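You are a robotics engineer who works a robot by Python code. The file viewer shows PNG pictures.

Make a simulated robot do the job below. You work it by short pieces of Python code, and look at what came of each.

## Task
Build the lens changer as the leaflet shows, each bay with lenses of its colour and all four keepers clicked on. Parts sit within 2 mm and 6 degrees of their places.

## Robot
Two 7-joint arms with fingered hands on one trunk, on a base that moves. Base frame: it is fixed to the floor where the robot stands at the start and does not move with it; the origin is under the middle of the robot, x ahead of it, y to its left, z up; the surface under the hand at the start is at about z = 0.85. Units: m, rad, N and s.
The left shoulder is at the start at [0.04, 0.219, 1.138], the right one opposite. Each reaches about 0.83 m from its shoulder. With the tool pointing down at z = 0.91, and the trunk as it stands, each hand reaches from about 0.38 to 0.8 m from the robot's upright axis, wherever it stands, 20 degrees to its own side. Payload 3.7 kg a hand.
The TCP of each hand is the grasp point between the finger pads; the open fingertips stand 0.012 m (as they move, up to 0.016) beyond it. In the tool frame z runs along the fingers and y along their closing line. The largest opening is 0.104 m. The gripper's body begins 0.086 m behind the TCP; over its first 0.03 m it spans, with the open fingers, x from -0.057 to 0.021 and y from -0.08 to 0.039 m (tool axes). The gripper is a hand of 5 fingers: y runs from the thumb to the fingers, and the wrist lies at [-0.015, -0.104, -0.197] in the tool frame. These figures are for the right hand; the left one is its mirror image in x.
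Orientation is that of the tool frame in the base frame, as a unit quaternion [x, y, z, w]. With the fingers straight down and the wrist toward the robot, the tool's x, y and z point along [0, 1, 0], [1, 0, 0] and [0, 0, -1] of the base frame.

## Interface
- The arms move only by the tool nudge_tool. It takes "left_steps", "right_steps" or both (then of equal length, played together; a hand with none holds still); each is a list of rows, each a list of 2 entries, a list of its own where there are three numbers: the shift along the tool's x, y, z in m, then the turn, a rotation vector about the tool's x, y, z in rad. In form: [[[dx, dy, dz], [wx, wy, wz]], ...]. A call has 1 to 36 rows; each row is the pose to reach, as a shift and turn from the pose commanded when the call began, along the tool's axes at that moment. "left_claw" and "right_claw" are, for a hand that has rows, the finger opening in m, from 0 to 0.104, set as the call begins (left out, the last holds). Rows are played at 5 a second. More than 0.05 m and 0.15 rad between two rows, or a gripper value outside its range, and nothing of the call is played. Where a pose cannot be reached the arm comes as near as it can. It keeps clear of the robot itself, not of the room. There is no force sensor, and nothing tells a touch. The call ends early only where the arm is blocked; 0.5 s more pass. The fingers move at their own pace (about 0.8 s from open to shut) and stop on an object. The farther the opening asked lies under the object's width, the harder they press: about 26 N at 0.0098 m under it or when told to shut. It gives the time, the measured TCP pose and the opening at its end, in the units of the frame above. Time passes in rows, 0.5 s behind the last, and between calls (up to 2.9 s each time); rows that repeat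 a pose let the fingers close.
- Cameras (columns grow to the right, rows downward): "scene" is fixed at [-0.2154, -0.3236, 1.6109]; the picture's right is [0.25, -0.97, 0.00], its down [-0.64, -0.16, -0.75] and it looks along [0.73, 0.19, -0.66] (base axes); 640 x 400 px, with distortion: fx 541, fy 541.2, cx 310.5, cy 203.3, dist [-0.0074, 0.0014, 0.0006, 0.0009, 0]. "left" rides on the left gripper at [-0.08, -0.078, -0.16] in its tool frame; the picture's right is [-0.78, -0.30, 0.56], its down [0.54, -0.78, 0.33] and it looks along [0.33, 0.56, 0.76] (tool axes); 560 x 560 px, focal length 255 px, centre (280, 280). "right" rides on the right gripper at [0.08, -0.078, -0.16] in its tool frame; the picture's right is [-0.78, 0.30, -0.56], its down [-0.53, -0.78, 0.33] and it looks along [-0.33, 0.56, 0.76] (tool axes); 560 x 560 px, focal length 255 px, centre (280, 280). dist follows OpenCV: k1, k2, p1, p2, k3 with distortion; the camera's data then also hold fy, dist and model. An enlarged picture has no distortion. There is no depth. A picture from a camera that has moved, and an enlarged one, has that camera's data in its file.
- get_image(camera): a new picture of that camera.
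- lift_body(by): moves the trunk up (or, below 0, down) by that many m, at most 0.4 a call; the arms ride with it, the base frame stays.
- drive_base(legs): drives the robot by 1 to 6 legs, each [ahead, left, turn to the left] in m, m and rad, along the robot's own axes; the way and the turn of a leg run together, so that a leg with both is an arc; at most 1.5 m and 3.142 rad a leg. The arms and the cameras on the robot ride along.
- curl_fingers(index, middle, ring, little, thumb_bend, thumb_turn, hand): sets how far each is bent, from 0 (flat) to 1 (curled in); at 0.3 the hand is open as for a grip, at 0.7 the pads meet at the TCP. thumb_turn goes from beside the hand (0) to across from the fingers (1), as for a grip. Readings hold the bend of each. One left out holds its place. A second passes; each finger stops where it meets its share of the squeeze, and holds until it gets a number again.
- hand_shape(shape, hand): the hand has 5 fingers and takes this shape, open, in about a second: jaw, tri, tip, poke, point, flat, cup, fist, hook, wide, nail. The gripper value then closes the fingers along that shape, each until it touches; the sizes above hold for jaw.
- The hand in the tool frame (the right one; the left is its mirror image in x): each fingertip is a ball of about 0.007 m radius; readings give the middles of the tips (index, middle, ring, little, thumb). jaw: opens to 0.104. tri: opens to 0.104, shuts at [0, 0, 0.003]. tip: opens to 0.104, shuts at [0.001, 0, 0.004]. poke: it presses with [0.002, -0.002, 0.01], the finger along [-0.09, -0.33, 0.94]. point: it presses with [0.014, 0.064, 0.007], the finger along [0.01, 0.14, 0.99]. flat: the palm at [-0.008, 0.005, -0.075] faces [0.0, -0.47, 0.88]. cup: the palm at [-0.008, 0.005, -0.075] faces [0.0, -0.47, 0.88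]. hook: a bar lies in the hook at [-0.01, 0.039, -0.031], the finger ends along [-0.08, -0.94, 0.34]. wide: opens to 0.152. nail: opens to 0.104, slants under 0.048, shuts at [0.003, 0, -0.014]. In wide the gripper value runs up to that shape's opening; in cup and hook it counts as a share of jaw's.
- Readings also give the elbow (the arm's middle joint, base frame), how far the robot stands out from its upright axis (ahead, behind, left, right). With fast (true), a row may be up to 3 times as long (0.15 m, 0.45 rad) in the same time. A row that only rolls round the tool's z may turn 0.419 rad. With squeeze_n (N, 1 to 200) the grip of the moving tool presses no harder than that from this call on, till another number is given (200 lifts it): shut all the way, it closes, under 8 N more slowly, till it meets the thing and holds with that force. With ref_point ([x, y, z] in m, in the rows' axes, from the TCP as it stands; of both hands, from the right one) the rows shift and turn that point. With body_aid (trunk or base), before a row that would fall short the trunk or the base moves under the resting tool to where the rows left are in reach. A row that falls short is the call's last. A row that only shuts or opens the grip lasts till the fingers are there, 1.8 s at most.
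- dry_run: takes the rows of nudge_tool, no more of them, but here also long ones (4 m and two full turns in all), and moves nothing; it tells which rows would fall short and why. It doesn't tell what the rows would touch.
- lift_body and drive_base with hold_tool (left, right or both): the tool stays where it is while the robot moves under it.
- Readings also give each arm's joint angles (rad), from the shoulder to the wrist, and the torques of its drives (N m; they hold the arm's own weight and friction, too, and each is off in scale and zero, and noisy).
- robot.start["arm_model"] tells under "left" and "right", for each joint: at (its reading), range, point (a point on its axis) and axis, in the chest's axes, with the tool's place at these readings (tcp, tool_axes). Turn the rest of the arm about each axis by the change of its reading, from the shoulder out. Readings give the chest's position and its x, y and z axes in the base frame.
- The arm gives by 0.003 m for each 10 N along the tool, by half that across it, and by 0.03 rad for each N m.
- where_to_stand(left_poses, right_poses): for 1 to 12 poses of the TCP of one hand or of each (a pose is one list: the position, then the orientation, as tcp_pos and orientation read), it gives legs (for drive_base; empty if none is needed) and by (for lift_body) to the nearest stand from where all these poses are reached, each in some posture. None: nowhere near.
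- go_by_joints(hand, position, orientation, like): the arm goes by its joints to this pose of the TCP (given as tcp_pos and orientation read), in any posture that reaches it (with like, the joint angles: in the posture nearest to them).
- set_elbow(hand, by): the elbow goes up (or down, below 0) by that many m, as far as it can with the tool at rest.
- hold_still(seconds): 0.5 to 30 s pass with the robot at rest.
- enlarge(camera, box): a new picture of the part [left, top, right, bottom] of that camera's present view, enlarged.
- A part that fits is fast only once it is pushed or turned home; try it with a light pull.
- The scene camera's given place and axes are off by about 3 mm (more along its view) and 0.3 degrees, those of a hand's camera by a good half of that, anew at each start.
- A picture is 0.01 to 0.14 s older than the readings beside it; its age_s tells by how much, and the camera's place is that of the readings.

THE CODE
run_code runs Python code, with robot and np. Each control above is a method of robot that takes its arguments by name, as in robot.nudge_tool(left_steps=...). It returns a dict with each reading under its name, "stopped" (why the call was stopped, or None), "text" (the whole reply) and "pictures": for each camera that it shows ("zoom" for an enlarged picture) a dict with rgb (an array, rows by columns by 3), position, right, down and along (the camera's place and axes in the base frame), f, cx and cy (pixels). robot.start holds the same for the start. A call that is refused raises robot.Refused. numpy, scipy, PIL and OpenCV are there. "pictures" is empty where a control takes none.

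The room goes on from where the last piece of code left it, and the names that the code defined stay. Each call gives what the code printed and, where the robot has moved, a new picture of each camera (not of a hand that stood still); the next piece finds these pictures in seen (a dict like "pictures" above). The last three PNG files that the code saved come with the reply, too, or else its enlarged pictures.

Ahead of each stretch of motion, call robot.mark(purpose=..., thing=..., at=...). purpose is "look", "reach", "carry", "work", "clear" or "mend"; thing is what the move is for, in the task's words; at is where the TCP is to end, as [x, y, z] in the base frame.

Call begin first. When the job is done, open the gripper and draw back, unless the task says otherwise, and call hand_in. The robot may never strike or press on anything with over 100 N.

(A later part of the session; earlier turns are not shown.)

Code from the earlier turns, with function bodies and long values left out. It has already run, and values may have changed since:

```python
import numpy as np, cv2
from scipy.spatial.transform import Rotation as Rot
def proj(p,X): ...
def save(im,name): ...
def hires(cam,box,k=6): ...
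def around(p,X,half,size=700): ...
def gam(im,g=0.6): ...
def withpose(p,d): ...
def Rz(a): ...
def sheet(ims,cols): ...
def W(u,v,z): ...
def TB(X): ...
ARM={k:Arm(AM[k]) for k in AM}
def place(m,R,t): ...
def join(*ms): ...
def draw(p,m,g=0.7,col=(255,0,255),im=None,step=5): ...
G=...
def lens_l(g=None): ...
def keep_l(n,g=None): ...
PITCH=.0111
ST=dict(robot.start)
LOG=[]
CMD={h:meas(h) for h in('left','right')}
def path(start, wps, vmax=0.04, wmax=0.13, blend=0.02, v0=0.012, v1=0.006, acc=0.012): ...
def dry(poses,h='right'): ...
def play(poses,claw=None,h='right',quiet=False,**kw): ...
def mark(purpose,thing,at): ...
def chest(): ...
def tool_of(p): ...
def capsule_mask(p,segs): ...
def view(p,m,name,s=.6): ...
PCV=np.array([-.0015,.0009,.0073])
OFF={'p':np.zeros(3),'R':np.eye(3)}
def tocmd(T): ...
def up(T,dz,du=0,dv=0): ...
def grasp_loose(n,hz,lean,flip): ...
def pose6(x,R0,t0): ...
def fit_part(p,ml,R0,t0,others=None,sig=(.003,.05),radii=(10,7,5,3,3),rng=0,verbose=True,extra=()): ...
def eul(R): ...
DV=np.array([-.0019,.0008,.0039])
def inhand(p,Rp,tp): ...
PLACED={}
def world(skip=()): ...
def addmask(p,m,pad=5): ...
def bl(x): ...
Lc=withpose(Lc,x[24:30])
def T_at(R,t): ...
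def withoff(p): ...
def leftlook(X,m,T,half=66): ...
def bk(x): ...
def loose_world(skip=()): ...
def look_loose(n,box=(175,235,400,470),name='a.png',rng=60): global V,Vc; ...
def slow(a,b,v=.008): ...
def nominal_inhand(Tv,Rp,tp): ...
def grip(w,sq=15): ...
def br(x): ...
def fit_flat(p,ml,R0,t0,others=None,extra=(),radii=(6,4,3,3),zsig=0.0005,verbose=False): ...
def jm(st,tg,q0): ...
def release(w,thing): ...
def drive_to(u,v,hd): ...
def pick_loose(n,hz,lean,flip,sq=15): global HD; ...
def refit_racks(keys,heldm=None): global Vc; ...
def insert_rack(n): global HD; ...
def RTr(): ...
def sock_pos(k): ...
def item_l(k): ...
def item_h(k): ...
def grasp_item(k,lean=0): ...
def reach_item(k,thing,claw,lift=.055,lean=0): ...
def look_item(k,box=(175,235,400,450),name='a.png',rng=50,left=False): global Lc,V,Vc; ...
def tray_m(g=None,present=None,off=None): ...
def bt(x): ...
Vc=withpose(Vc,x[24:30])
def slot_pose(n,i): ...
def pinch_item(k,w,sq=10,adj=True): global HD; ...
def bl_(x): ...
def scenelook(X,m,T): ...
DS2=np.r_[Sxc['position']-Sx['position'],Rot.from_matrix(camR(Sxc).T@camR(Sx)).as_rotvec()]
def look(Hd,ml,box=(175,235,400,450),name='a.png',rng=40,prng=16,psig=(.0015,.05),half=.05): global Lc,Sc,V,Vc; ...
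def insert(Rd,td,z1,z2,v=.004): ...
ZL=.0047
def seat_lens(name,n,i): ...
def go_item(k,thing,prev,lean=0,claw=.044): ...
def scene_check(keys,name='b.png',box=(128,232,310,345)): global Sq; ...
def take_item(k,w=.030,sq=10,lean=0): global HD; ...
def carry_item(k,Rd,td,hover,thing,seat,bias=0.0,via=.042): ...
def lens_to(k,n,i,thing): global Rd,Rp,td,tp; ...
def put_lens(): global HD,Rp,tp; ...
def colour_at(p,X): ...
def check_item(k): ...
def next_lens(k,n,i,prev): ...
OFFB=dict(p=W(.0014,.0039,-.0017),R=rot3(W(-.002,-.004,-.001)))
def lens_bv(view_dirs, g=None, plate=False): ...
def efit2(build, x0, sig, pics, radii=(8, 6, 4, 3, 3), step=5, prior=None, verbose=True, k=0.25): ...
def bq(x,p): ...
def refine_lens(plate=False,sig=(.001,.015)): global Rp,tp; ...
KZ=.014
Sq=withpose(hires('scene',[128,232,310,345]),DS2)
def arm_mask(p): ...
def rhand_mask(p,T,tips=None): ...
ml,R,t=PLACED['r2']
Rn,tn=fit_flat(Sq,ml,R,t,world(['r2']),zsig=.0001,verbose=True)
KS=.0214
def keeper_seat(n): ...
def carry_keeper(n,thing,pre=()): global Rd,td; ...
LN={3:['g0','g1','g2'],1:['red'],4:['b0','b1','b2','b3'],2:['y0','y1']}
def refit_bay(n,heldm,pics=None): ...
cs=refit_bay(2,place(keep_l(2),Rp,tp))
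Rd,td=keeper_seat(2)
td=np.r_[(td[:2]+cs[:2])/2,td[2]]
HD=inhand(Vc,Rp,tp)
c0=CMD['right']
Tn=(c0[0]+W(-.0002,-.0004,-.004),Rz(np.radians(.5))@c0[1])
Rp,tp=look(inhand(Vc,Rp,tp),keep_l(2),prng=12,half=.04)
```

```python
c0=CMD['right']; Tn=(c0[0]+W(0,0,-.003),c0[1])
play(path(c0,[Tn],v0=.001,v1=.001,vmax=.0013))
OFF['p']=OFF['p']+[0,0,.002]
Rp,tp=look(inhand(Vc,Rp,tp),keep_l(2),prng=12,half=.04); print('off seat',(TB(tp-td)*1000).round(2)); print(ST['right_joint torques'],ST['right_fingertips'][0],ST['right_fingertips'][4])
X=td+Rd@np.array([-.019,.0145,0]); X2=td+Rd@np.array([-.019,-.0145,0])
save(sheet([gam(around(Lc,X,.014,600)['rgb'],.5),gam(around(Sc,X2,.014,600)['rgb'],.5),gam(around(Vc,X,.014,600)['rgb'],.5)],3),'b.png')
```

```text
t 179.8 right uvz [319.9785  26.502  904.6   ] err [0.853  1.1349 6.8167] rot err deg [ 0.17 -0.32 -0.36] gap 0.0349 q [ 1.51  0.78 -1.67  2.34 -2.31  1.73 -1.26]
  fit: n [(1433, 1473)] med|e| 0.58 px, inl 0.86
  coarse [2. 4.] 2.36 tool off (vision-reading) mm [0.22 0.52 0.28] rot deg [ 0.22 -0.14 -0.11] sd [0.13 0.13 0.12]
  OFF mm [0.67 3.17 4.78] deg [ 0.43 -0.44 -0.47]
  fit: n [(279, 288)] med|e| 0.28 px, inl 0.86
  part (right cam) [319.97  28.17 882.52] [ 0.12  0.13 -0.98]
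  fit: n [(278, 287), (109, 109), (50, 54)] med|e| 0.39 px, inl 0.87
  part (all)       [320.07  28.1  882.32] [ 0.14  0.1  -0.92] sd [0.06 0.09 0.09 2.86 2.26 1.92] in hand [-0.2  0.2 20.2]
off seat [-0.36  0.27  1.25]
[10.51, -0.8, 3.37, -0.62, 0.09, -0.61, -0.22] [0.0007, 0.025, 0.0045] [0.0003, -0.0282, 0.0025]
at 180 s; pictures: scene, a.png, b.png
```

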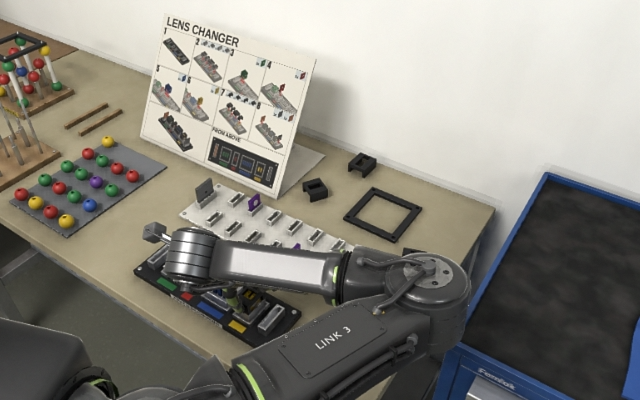

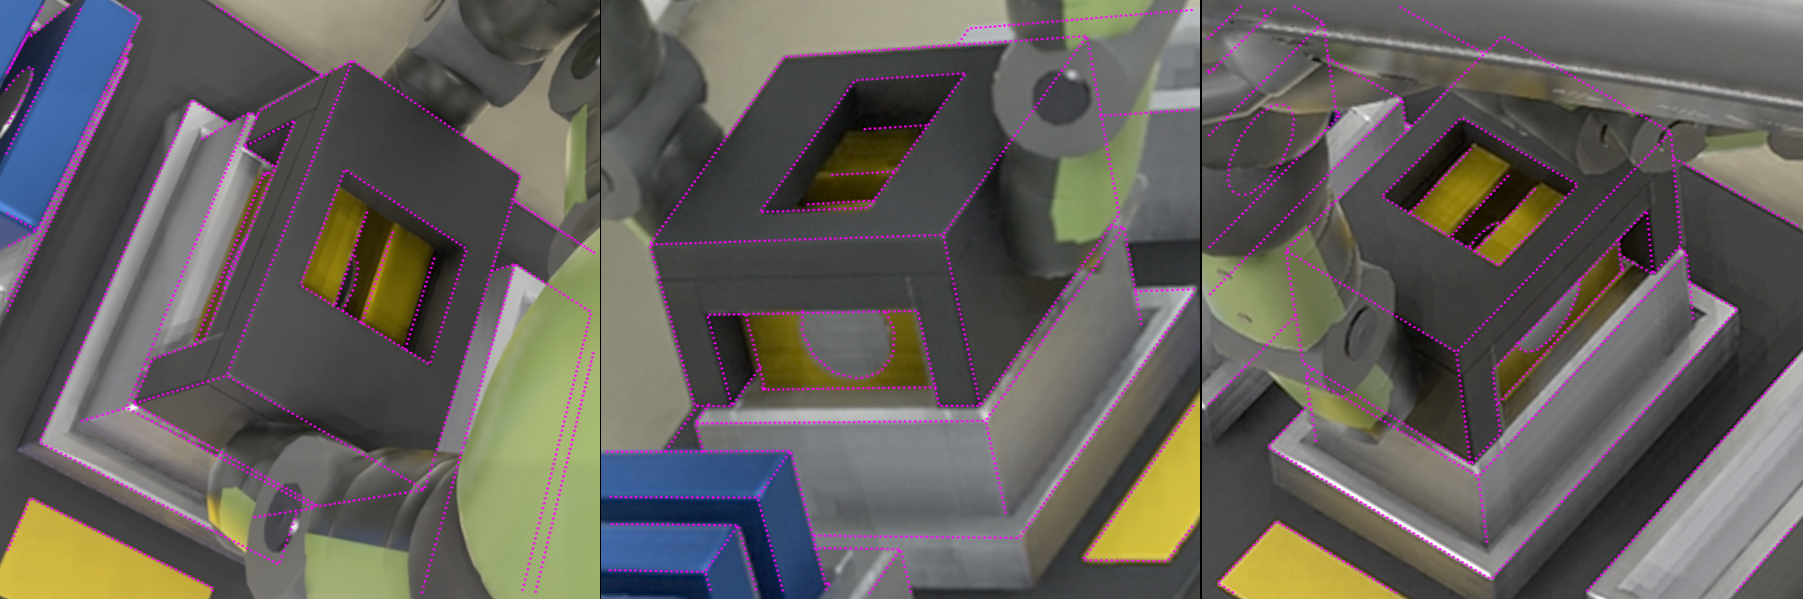

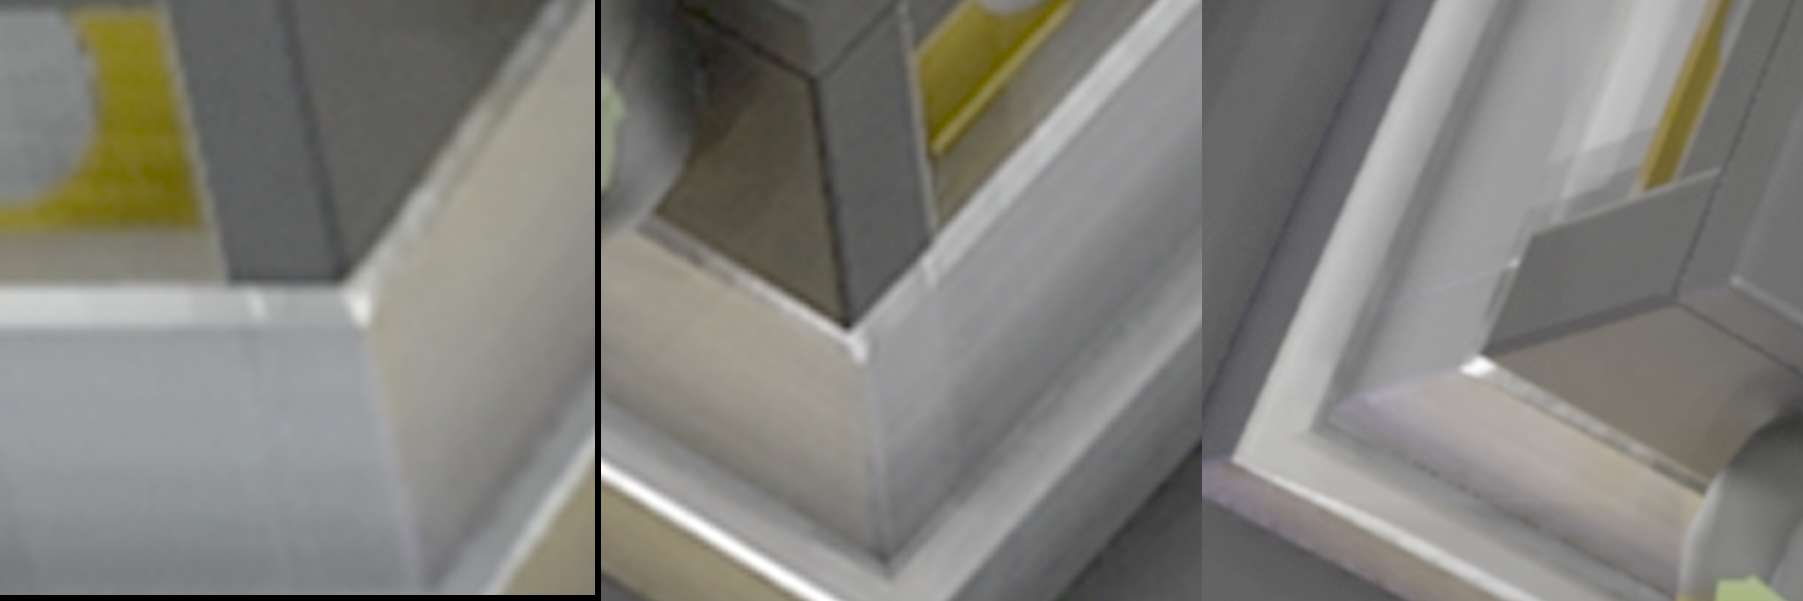

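```python
KS=tp[2]-PLACED['r2'][2][2]; print(KS)
mark('work','light pull on the keeper of the yellow bay',CMD['right'][0]+[0,0,.009])
c0=CMD['right']; Tn=(c0[0]+W(0,0,.009),c0[1]); zk=tp[2]
play(path(c0,[Tn],v0=.002,v1=.001,vmax=.003))
OFF['p']=W(.0003,.0022,-.003)
Rp,tp=look(inhand(Vc,Rp,tp),keep_l(2),prng=12,half=.04); print('keeper rose',(tp[2]-zk)*1000); print(ST['right_joint torques'])
def rack_z(n,heldm):
    ml,R,t=PLACED['r%d'%n]; R2,t2=fit_flat(Vc,ml,R,t,join(world(['r%d'%n]),heldm),[Lc,Sc],(9,6,4,3,3),zsig=.002,verbose=True); print('  rack shift',(TB(t2-t)*1000).round(2)); return t2
rack_z(2,place(keep_l(2),Rp,tp))
```

```text
0.022646966533803492
t 180.8 right uvz [318.9207  25.5958 906.3   ] err [-0.2047  0.2287 -0.4833] rot err deg [-0.07  0.13 -0.36] gap 0.0349 q [ 1.52  0.78 -1.66  2.34 -2.29  1.73 -1.26]
  fit: n [(1399, 1459)] med|e| 0.53 px, inl 0.87
  coarse [2. 4.] 2.34 tool off (vision-reading) mm [ 0.22  0.28 -0.04] rot deg [ 0.29 -0.12 -0.16] sd [0.14 0.13 0.12]
  OFF mm [ 0.52  2.48 -3.04] deg [ 0.18 -0.15 -0.42]
  fit: n [(275, 282)] med|e| 0.28 px, inl 0.87
  part (right cam) [319.74  28.05 882.85] [ 0.26 -0.16 -0.18]
  fit: n [(275, 282), (109, 111), (65, 67)] med|e| 0.46 px, inl 0.88
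  part (all)       [319.91  27.75 882.33] [ 0.12 -0.04 -0.26] sd [0.06 0.09 0.09 2.86 2.27 1.97] in hand [ 0.2  0.2 21.4]
keeper rose 0.007837793987386377
[17.75, 0.15, 8.18, 0.1, -1.35, 0.19, -0.16]
  fit: n [(109, 111), (45, 47), (50, 50)] med|e| 0.30 px, inl 0.97
  rack shift [-0.34 -0.13  0.1 ]
at 181 s; pictures: scene, a.png
```

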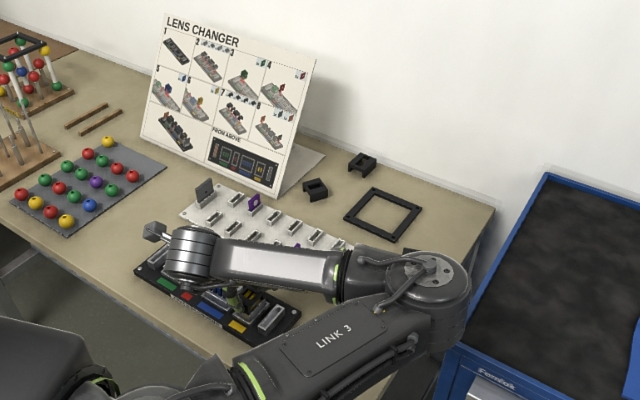

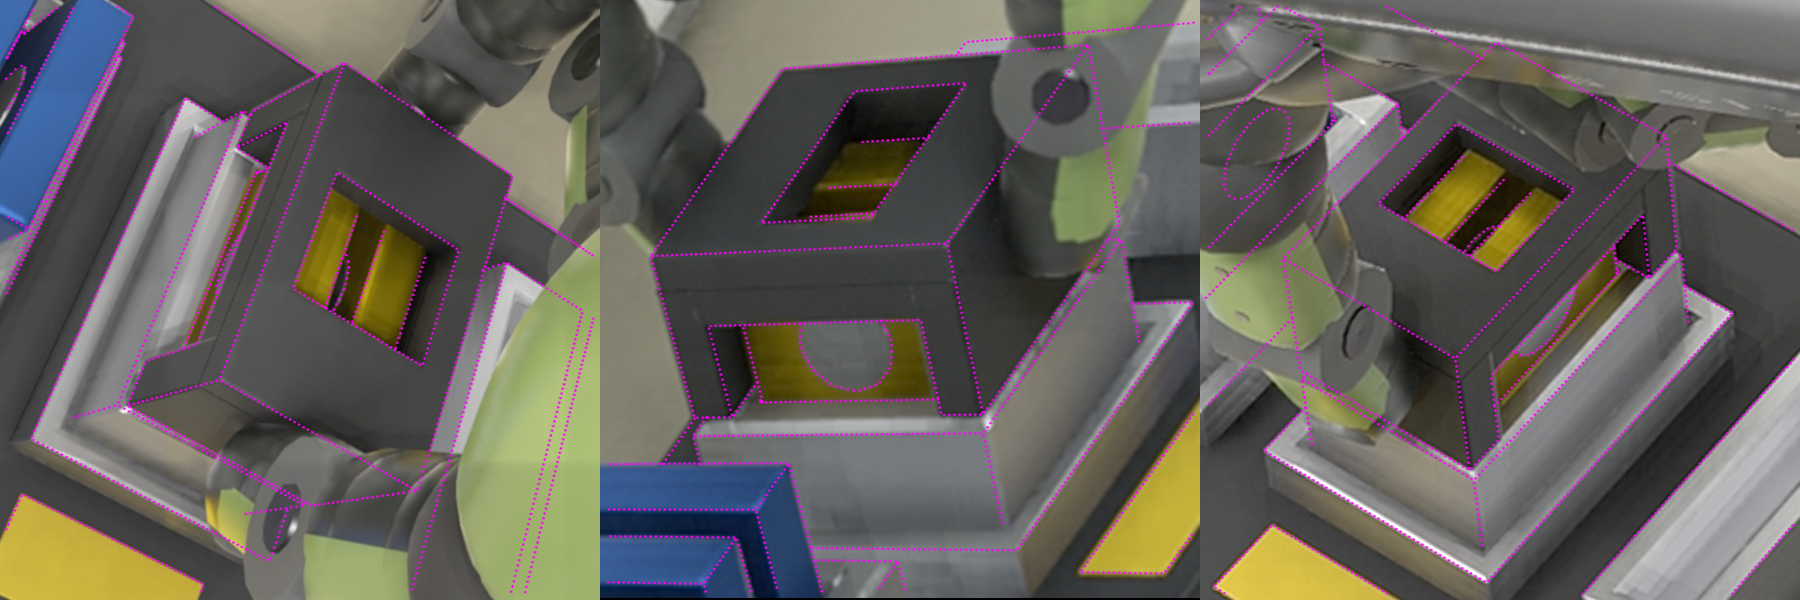

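```python
for l in LOG[-6:]: print(l['t'],l['right_joint torques'])
c0=CMD['right']; Tn=(c0[0]+W(0,0,.002),c0[1])
play(path(c0,[Tn],v0=.001,v1=.001,vmax=.002))
OFF['p']=W(.0003,.0022,-.004)
Rp,tp=look(inhand(Vc,Rp,tp),keep_l(2),prng=12,half=.04); print('keeper rose',(tp[2]-zk)*1000); print(ST['right_joint torques'])
rack_z(2,place(keep_l(2),Rp,tp))
```

```text
173.2 [22.84, -0.97, 8.03, -0.34, -1.14, -0.1, -0.13]
176.2 [17.09, -0.65, 7.68, -0.34, -1.09, 0.16, -0.11]
177.9 [16.01, -0.55, 7.31, -0.48, -1.04, -0.05, -0.17]
178.7 [12.64, 0.03, 4.84, -0.16, -0.45, -0.3, -0.14]
179.8 [10.51, -0.8, 3.37, -0.62, 0.09, -0.61, -0.22]
180.8 [17.75, 0.15, 8.18, 0.1, -1.35, 0.19, -0.16]
t 181.5 right uvz [320.772   26.3593 908.4   ] err [ 1.6465  0.9922 -0.3833] rot err deg [-0.07  0.13 -0.36] gap 0.0349 q [ 1.52  0.78 -1.66  2.34 -2.28  1.73 -1.27]
  fit: n [(1334, 1436)] med|e| 0.48 px, inl 0.86
  coarse [-2.  8.] 2.19 tool off (vision-reading) mm [0.68 0.43 1.61] rot deg [ 0.19 -0.04 -0.1 ] sd [0.14 0.14 0.12]
  OFF mm [ 0.98  2.63 -2.39] deg [ 0.15 -0.15 -0.39]
  fit: n [(277, 287)] med|e| 0.28 px, inl 0.90
  part (right cam) [319.91  27.97 885.24] [-0.12  0.45 -0.39]
  fit: n [(277, 288), (110, 110), (66, 71)] med|e| 0.46 px, inl 0.90
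  part (all)       [320.1   27.85 884.88] [-0.06  0.41 -0.28] sd [0.06 0.08 0.09 2.83 2.22 1.92] in hand [ 0.2 -0.  21.5]
keeper rose 2.5558871746427236
[18.52, -0.04, 8.46, -0.63, -1.7, 0.22, -0.13]
  fit: n [(112, 113), (49, 49), (52, 53)] med|e| 0.32 px, inl 0.97
  rack shift [-0.14 -0.02  2.67]
at 182 s; pictures: scene, a.png
```

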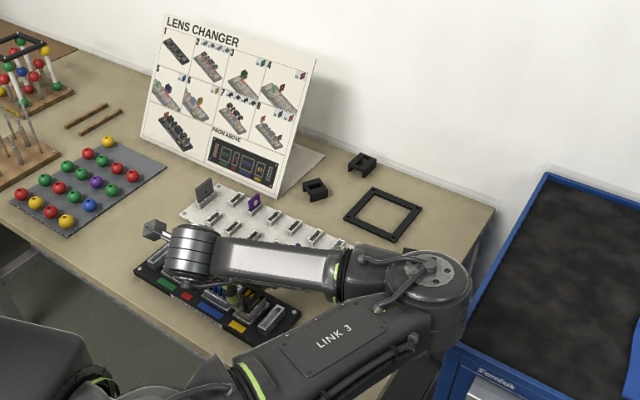

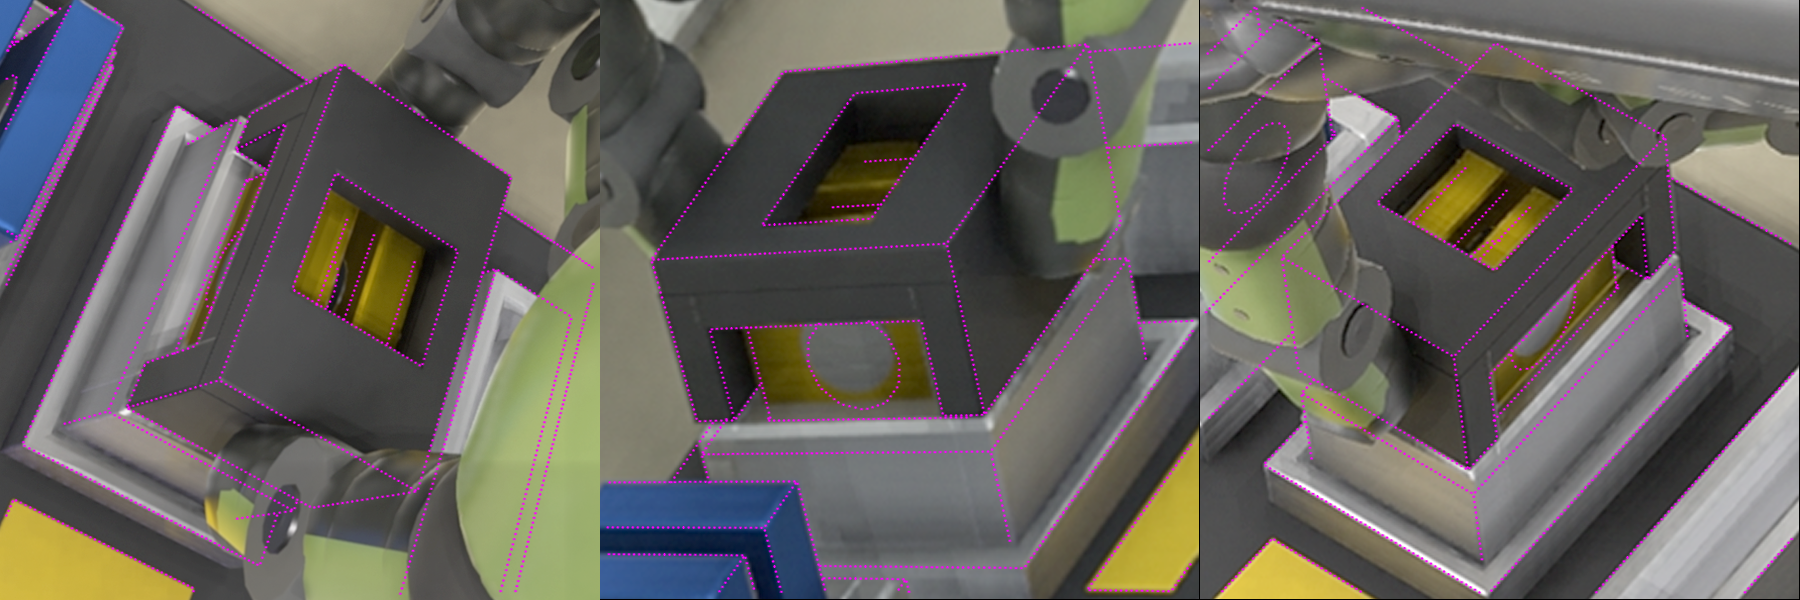

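```python
def set_down(n,thing,d=.0042):
    c0=CMD['right']; Tn=(c0[0]+W(0,0,-d),c0[1]); mark('carry',thing,Tn[0])
    play(path(c0,[Tn],v0=.002,v1=.001,vmax=.002),quiet=True)
    release(.057,thing)
    R,t=keeper_seat(n); PLACED['k%d'%n]=(keep_l(n),R,t)
ml,R,t=PLACED['r2']; PLACED['r2']=(ml,R,t+W(-.0003,0,0))
set_down(2,'keeper on the yellow bay')
OFF.update(p=W(.004,-.0005,-.001),R=np.eye(3)); c0=CMD['right']
Tg=tocmd(grasp_loose('k1',KZ,0,-180)); Th=up(Tg,.03)
mark('reach','keeper for the red bay',Tg[0])
z=c0[0][2]+.05
pl=path(c0,[up(c0,.05),up(Tg,z-Tg[0][2],-.02,.01),Th],blend=.025,v0=.006,v1=.005); dry(pl); play(pl); print(TB(ST['right_elbow']))
look_loose('k1',box=(150,235,400,500))
Sq=withpose(hires('scene',[128,232,310,355]),DS2); arm_mask(rhand_mask(Sq,tool_of(Vc))); view(Sq,world(),'b.png',1)
```

```text
15 rows; every row is in reach
right fingertips at the last pose, as now bent (base frame): [[0.505, -0.368, 0.895], [0.496, -0.329, 0.947], [0.48, -0.326, 0.957], [0.469, -0.325, 0.961], [0.506, -0.296, 0.896]]
t 187.9 right uvz [ 587.9383 -144.17    898.1   ] err [ 0.5935  1.1591 -0.2812] rot err deg [-0.25  0.03 -0.06] gap 0.0578 q [ 1.53  0.64 -1.66  1.02 -2.14  1.71 -1.19]
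[ 0.306  -0.2267  1.1286]
  fit: n [(557, 561)] med|e| 0.45 px, inl 0.82
  coarse [18. -4.] 1.96 tool off (vision-reading) mm [ 1.41  1.99 -0.8 ] rot deg [-0.22  0.04 -0.05] sd [0.39 0.23 0.25]
  OFF mm [ 5.41  1.49 -1.8 ] deg [-0.39  0.07 -0.06]
  fit: n [(275, 275)] med|e| 0.38 px, inl 0.91
   k1 was [ 590.2 -147.2  108.6] now [ 590.1 -147.1  108.7]
  pinch [ 591.6 -145.2  889.3]
at 188 s; pictures: scene, right, a.png, b.png
```

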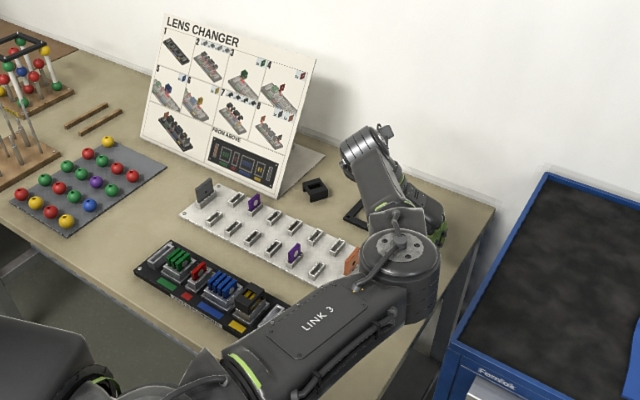

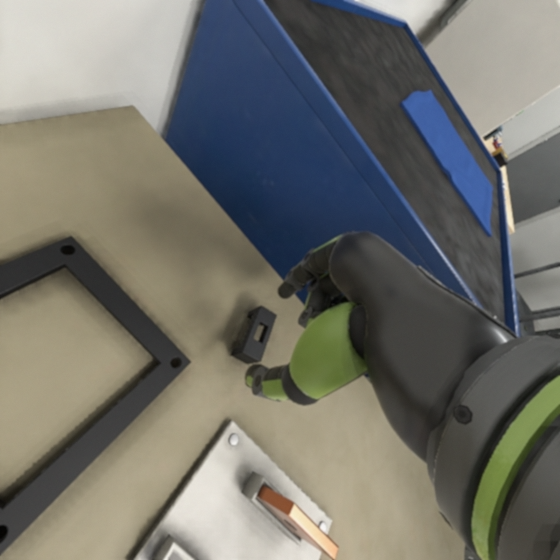

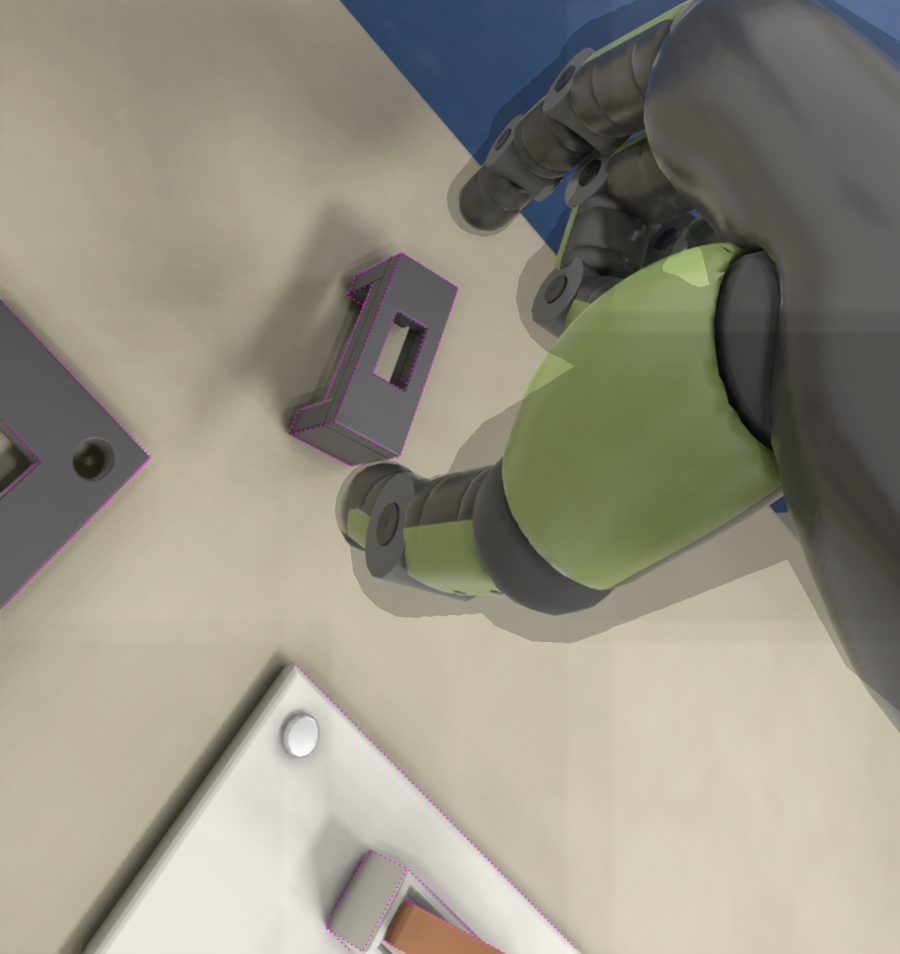

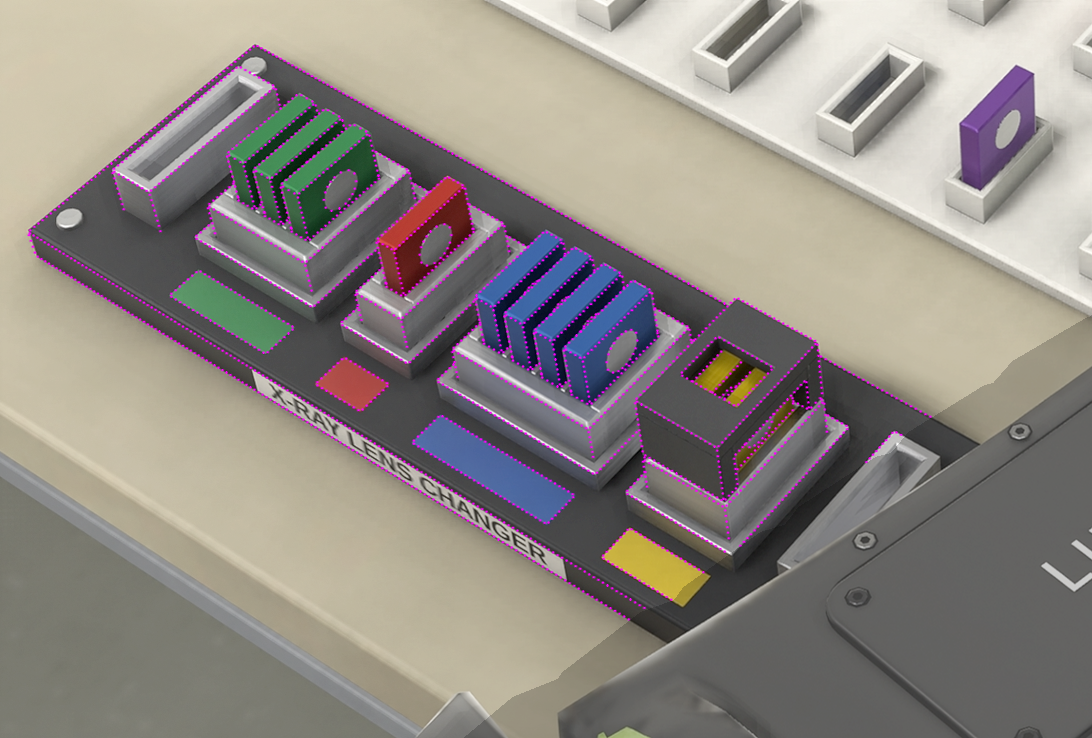

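```python
import inspect
pick_loose('k1',KZ,0,-180,sq=22)
OFFB['p']=W(.0006,.0034,-.0016)
carry_keeper(1,'keeper onto the red bay')
Rp,tp=look(HD,keep_l(1),prng=24,rng=50,half=.055)
```

```text
t 188.9 right uvz [ 586.6955 -146.9459  870.1   ] err [0.874  0.2835 0.9211] rot err deg [ 0.12  0.   -0.25] gap 0.0578 q [ 1.48  0.65 -1.66  1.02 -2.14  1.66 -1.16]
gap 0.0371 [0.0046, 0.0248, 0.0051] [-0.002, -0.0268, 0.004]
15 rows; every row is in reach
right fingertips at the last pose, as now bent (base frame): [[0.373, 0.023, 0.924], [0.341, 0.019, 0.981], [0.333, 0.005, 0.989], [0.329, -0.005, 0.995], [0.322, 0.034, 0.926]]
t 193.9 right uvz [319.2189 141.9006 929.9   ] err [0.8539 1.2543 0.6722] rot err deg [-0.01  0.12  0.13] gap 0.0327 q [ 1.65  0.4  -1.69  2.05 -2.13  1.72 -1.16]
  fit: n [(1674, 1767)] med|e| 0.44 px, inl 0.87
  coarse [6. 6.] 1.97 tool off (vision-reading) mm [-0.04  1.36  0.26] rot deg [-0.02 -0.39 -0.2 ] sd [0.16 0.11 0.12]
  OFF mm [ 0.56  4.76 -1.34] deg [-0.16 -0.27 -0.04]
  fit: n [(80, 211)] med|e| 1.03 px, inl 0.66
  part (right cam) [319.04 144.58 905.56] [ 1.18 -1.61  1.12]
  fit: n [(86, 215), (34, 58), (63, 96)] med|e| 0.93 px, inl 0.65
  part (all)       [319.15 145.91 906.39] [ 3.03 -2.6   2.72] sd [0.13 0.18 0.15 7.68 6.82 5.21] in hand [ 0.5  0.2 21.5]
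at 194 s; pictures: scene, right, a.png
```

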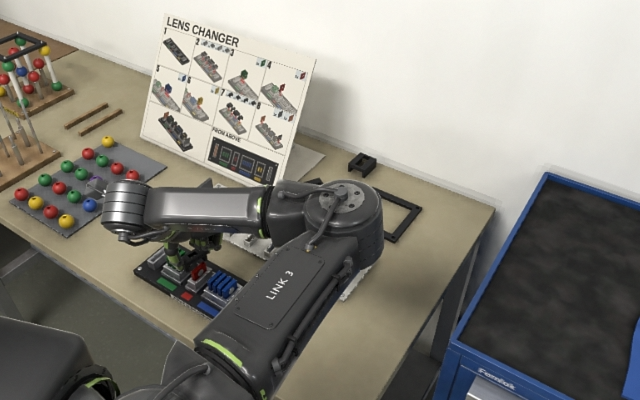

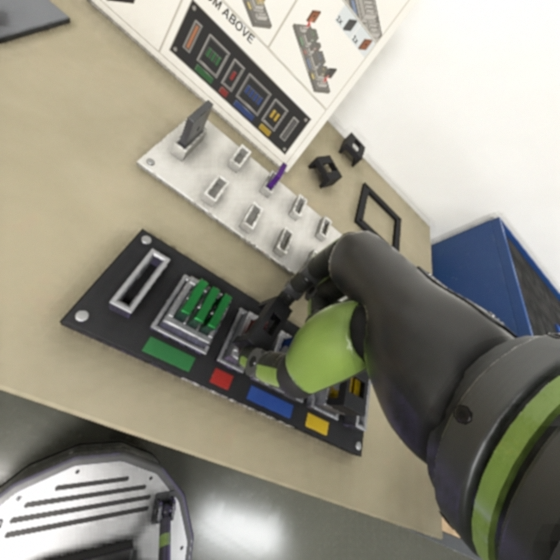

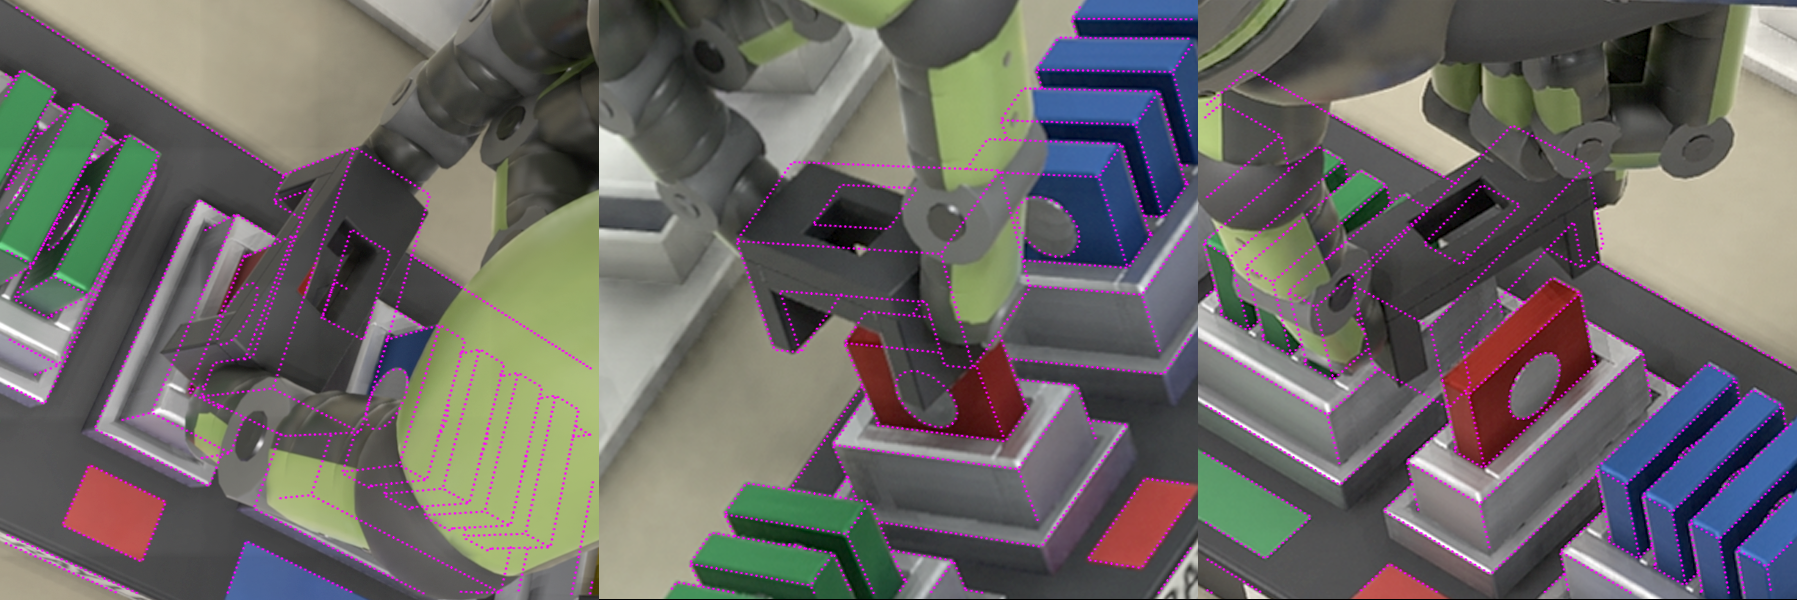

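```python
t,R=tool_of(Vc); X=t+R@PCV-[0,0,.012]
save(sheet([around(P,X,.04,600)['rgb'] for P in (Vc,Lc,Sc)],3),'a.png')
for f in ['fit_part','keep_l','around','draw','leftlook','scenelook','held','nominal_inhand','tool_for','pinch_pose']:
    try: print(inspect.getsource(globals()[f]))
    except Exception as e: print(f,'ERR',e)
print(G); print(PCV); print(ST['right_fingertips'], ST['right_finger_gap'])
```

```text
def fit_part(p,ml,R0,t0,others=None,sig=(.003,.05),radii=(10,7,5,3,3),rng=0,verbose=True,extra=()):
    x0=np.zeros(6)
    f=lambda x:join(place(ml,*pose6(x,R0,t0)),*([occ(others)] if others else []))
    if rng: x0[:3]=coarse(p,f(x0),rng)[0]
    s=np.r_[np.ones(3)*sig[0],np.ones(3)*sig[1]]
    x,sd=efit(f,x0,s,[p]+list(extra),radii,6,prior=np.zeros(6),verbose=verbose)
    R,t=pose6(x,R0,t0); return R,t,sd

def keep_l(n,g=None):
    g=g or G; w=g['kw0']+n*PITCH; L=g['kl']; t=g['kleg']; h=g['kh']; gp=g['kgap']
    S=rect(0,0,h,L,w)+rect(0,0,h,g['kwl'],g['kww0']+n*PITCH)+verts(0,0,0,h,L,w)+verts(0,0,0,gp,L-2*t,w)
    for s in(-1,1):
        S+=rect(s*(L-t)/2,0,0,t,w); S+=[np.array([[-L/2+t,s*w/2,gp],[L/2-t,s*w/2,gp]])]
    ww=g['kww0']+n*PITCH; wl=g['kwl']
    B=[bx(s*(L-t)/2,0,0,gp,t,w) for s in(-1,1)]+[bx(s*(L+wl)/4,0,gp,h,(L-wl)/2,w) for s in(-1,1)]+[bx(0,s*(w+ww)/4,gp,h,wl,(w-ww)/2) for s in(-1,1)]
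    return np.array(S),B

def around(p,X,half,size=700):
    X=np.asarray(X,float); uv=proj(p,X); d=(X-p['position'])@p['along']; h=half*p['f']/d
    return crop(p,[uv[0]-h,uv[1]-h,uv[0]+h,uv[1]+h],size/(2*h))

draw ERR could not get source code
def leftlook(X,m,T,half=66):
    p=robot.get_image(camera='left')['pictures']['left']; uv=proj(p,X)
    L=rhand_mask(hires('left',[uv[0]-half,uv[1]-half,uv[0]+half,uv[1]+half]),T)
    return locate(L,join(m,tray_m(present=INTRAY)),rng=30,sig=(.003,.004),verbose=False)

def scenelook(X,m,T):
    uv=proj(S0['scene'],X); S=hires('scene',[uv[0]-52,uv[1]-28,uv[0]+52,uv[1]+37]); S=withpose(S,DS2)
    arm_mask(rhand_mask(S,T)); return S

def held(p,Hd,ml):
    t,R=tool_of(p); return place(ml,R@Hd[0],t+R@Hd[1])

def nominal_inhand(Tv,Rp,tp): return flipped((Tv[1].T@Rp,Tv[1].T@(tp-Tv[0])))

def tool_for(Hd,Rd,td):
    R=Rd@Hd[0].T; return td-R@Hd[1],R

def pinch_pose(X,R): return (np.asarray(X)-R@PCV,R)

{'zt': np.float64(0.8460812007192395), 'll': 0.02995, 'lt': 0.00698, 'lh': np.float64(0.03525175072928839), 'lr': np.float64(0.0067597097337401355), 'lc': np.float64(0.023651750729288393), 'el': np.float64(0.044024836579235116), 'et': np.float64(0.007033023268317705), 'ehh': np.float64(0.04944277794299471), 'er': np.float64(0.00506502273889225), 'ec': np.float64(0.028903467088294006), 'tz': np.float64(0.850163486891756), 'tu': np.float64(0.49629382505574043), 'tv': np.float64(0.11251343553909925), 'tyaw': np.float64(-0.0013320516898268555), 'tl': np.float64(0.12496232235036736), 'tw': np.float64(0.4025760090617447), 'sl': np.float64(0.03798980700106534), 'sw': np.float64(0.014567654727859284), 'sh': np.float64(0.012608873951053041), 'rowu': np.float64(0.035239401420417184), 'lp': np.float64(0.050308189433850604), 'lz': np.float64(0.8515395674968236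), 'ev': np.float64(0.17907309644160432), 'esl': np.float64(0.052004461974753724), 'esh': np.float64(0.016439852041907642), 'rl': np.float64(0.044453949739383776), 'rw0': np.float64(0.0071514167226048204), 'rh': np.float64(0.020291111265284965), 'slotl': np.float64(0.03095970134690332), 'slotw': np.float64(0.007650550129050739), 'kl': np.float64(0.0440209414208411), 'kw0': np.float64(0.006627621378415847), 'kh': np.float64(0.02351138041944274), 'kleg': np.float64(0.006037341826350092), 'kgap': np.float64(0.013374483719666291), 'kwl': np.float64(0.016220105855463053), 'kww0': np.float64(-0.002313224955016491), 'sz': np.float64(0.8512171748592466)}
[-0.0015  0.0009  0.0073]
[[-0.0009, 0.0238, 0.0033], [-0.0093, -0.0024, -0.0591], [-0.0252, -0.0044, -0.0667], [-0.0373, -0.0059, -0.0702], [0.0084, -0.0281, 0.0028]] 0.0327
at 194 s; pictures: a.png
```

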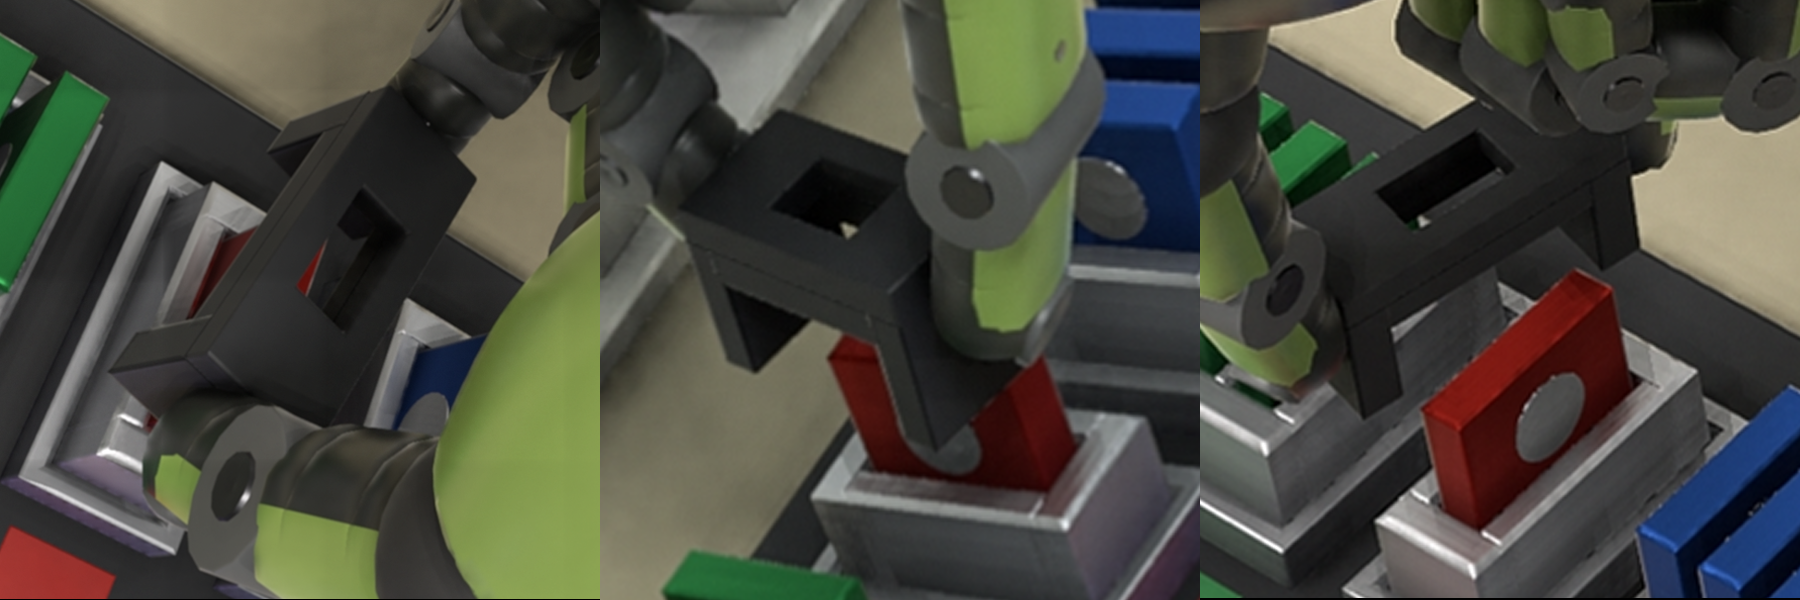

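```python
from scipy.optimize import least_squares
t,R=tool_of(Vc); X=t+R@PCV-[0,0,.012]
C3=[around(P,X,.04,600) for P in (Vc,Lc,Sc)]
w=G['kw0']+PITCH; L=G['kl']; h=G['kh']
# model: x along length (≈ +u), y ≈ +v
obs=[(0,(375,90),(L/2,w/2,h)),(0,(476,178),(L/2,-w/2,h)),(0,(210,355),(-L/2,w/2,h)),(0,(110,370),(-L/2,w/2,0)),
     (1,(785-600,110),(L/2,-w/2,h)),(1,(682-600,207),(L/2,w/2,h)),(1,(888-600,290),(-L/2,w/2,h)),(1,(936-600,449),(-L/2,w/2,0)),
     (2,(1365-1200,418),(-L/2,-w/2,0)),(2,(1640-1200,250),(L/2,-w/2,0)),(2,(1342-1200,295),(-L/2,-w/2,h))]
def res(x):
    Rr,tt=pose6(x,Rp,tp); return np.concatenate([proj(C3[c],tt+Rr@np.array(m))-uv for c,uv,m in obs])
s=least_squares(res,np.zeros(6),x_scale=[.001]*3+[.05]*3); print(res(s.x).round(1))
R1,t1=pose6(s.x,Rp,tp); print(TB(t1)*1000,eul(R1))
wm=world()
Rp,tp,sd=fit_part(Vc,keep_l(1),R1,t1,others=wm,extra=[Lc,Sc],radii=(8,6,4,3,3),sig=(.002,.1)); print((TB(tp)*1000).round(2),eul(Rp),sd*1000)
m=join(wm,place(keep_l(1),Rp,tp))
save(sheet([draw(around(P,X,.04,600),m) for P in(Vc,Lc,Sc)],3),'a.png')
for i in (0,4):
    print('tip in keeper frame',(Rp.T@(t+R@np.array(ST['right_fingertips'][i])-tp)*1000).round(1))
```

```text
[14.1 -5.4  0.9  0.4  0.  -4.3 -0.1  5.  -4.7 -0.3 -4.8  5.1 -1.2  1.1  2.7 -0.4 -4.7  1.6 -2.5  3.1 -0.6  9.2]
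[318.8371 150.1983 906.198 ] [  3.87   1.01 -12.81]
  fit: n [(242, 246), (68, 70), (86, 86)] med|e| 0.41 px, inl 0.86
[319.2  150.57 906.3 ] [  4.87  -0.39 -12.66] [0.0577 0.0821 0.0836 3.3449 2.6871 1.8759]
tip in keeper frame [24.4  0.7 18.1]
tip in keeper frame [-28.3  -1.4  19.1]
at 194 s; pictures: a.png
```

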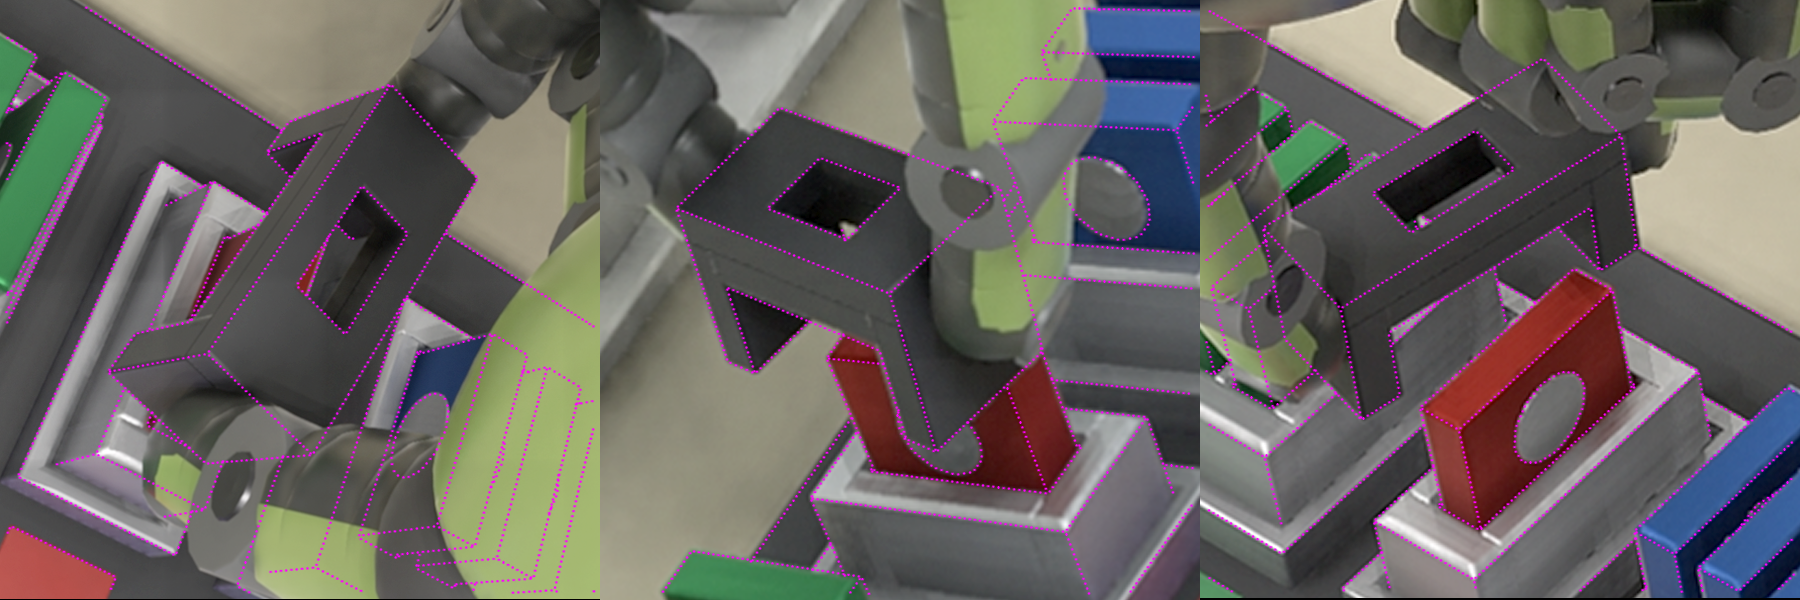

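```python
r=robot.get_image(camera='right'); print(r['text'][:1500])
HD=inhand(Vc,Rp,tp)
cs=refit_bay(1,place(keep_l(1),Rp,tp))
Rd,td=keeper_seat(1); print(TB(td)*1000,eul(Rd)); td=np.r_[(td[:2]+cs[:2])/2,td[2]]; print(TB(td)*1000)
Tn=T_at(Rd,td+[0,0,.0193]); print(TB(Tn[0])*1000, TB(CMD['right'][0])*1000, np.degrees(Rot.from_matrix(Tn[1]@CMD['right'][1].T).as_rotvec()))
```

```text
taken
  fit: n [(79, 82), (55, 55), (68, 68)] med|e| 0.21 px, inl 0.91
   r1 [320.   142.51 859.65] -0.09
    red top [319.79 142.43 899.65] [ 0.13 -0.25 -0.08]
   stack centre - rack centre [-0.21 -0.08]
[319.9994 142.5114 882.3018] [ 0.    0.   -0.09]
[319.8926 142.4724 882.3018]
[320.3397 134.4658 924.8767] [318.365  140.6463 929.2278] [-4.1722  2.4297 12.5675]
at 194 s; pictures: none, as the robot has not moved
```

```python
Tn=T_at(Rd,td+[0,0,.0205])
pl=path(CMD['right'],[Tn],v0=.003,v1=.002,vmax=.004); print(len(pl)); dry(pl); play(pl)
print(ST['right_fingertips'][0],ST['right_fingertips'][4],ST['right_finger_gap'])
Rp,tp=look(HD,keep_l(1),prng=16,rng=50,half=.04)
```

```text
2
2 rows; every row is in reach
right fingertips at the last pose, as now bent (base frame): [[0.371, 0.015, 0.922], [0.347, 0.016, 0.986], [0.343, 0.001, 0.994], [0.34, -0.011, 0.999], [0.321, 0.032, 0.923]]
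t 194.8 right uvz [321.2513 134.9818 925.8   ] err [ 0.9116  0.516  -0.2767] rot err deg [-0.21 -0.1  -0.02] gap 0.0356 q [ 1.67  0.44 -1.72  2.06 -2.13  1.62 -1.4 ]
[0.0078, 0.0246, 0.004] [-0.0022, -0.0277, 0.0028] 0.0356
  fit: n [(1871, 1957)] med|e| 0.39 px, inl 0.87
  coarse [-6. -2.] 2.12 tool off (vision-reading) mm [ 0.44 -1.04 -0.35] rot deg [ 0.   -0.26 -0.13] sd [0.14 0.09 0.1 ]
  OFF mm [ 1.01  3.72 -1.69] deg [-0.28 -0.31 -0.15]
  fit: n [(100, 272)] med|e| 0.79 px, inl 0.70
  part (right cam) [319.81 143.06 902.21] [-0.76  0.58  0.44]
  fit: n [(98, 272), (50, 92), (34, 67)] med|e| 1.08 px, inl 0.59
  part (all)       [319.89 143.04 901.92] [-0.44  0.5   0.46] sd [0.13 0.19 0.18 8.7  6.45 4.17] in hand [ 6.9  0.2 22. ]
at 195 s; pictures: scene, right, a.png
```

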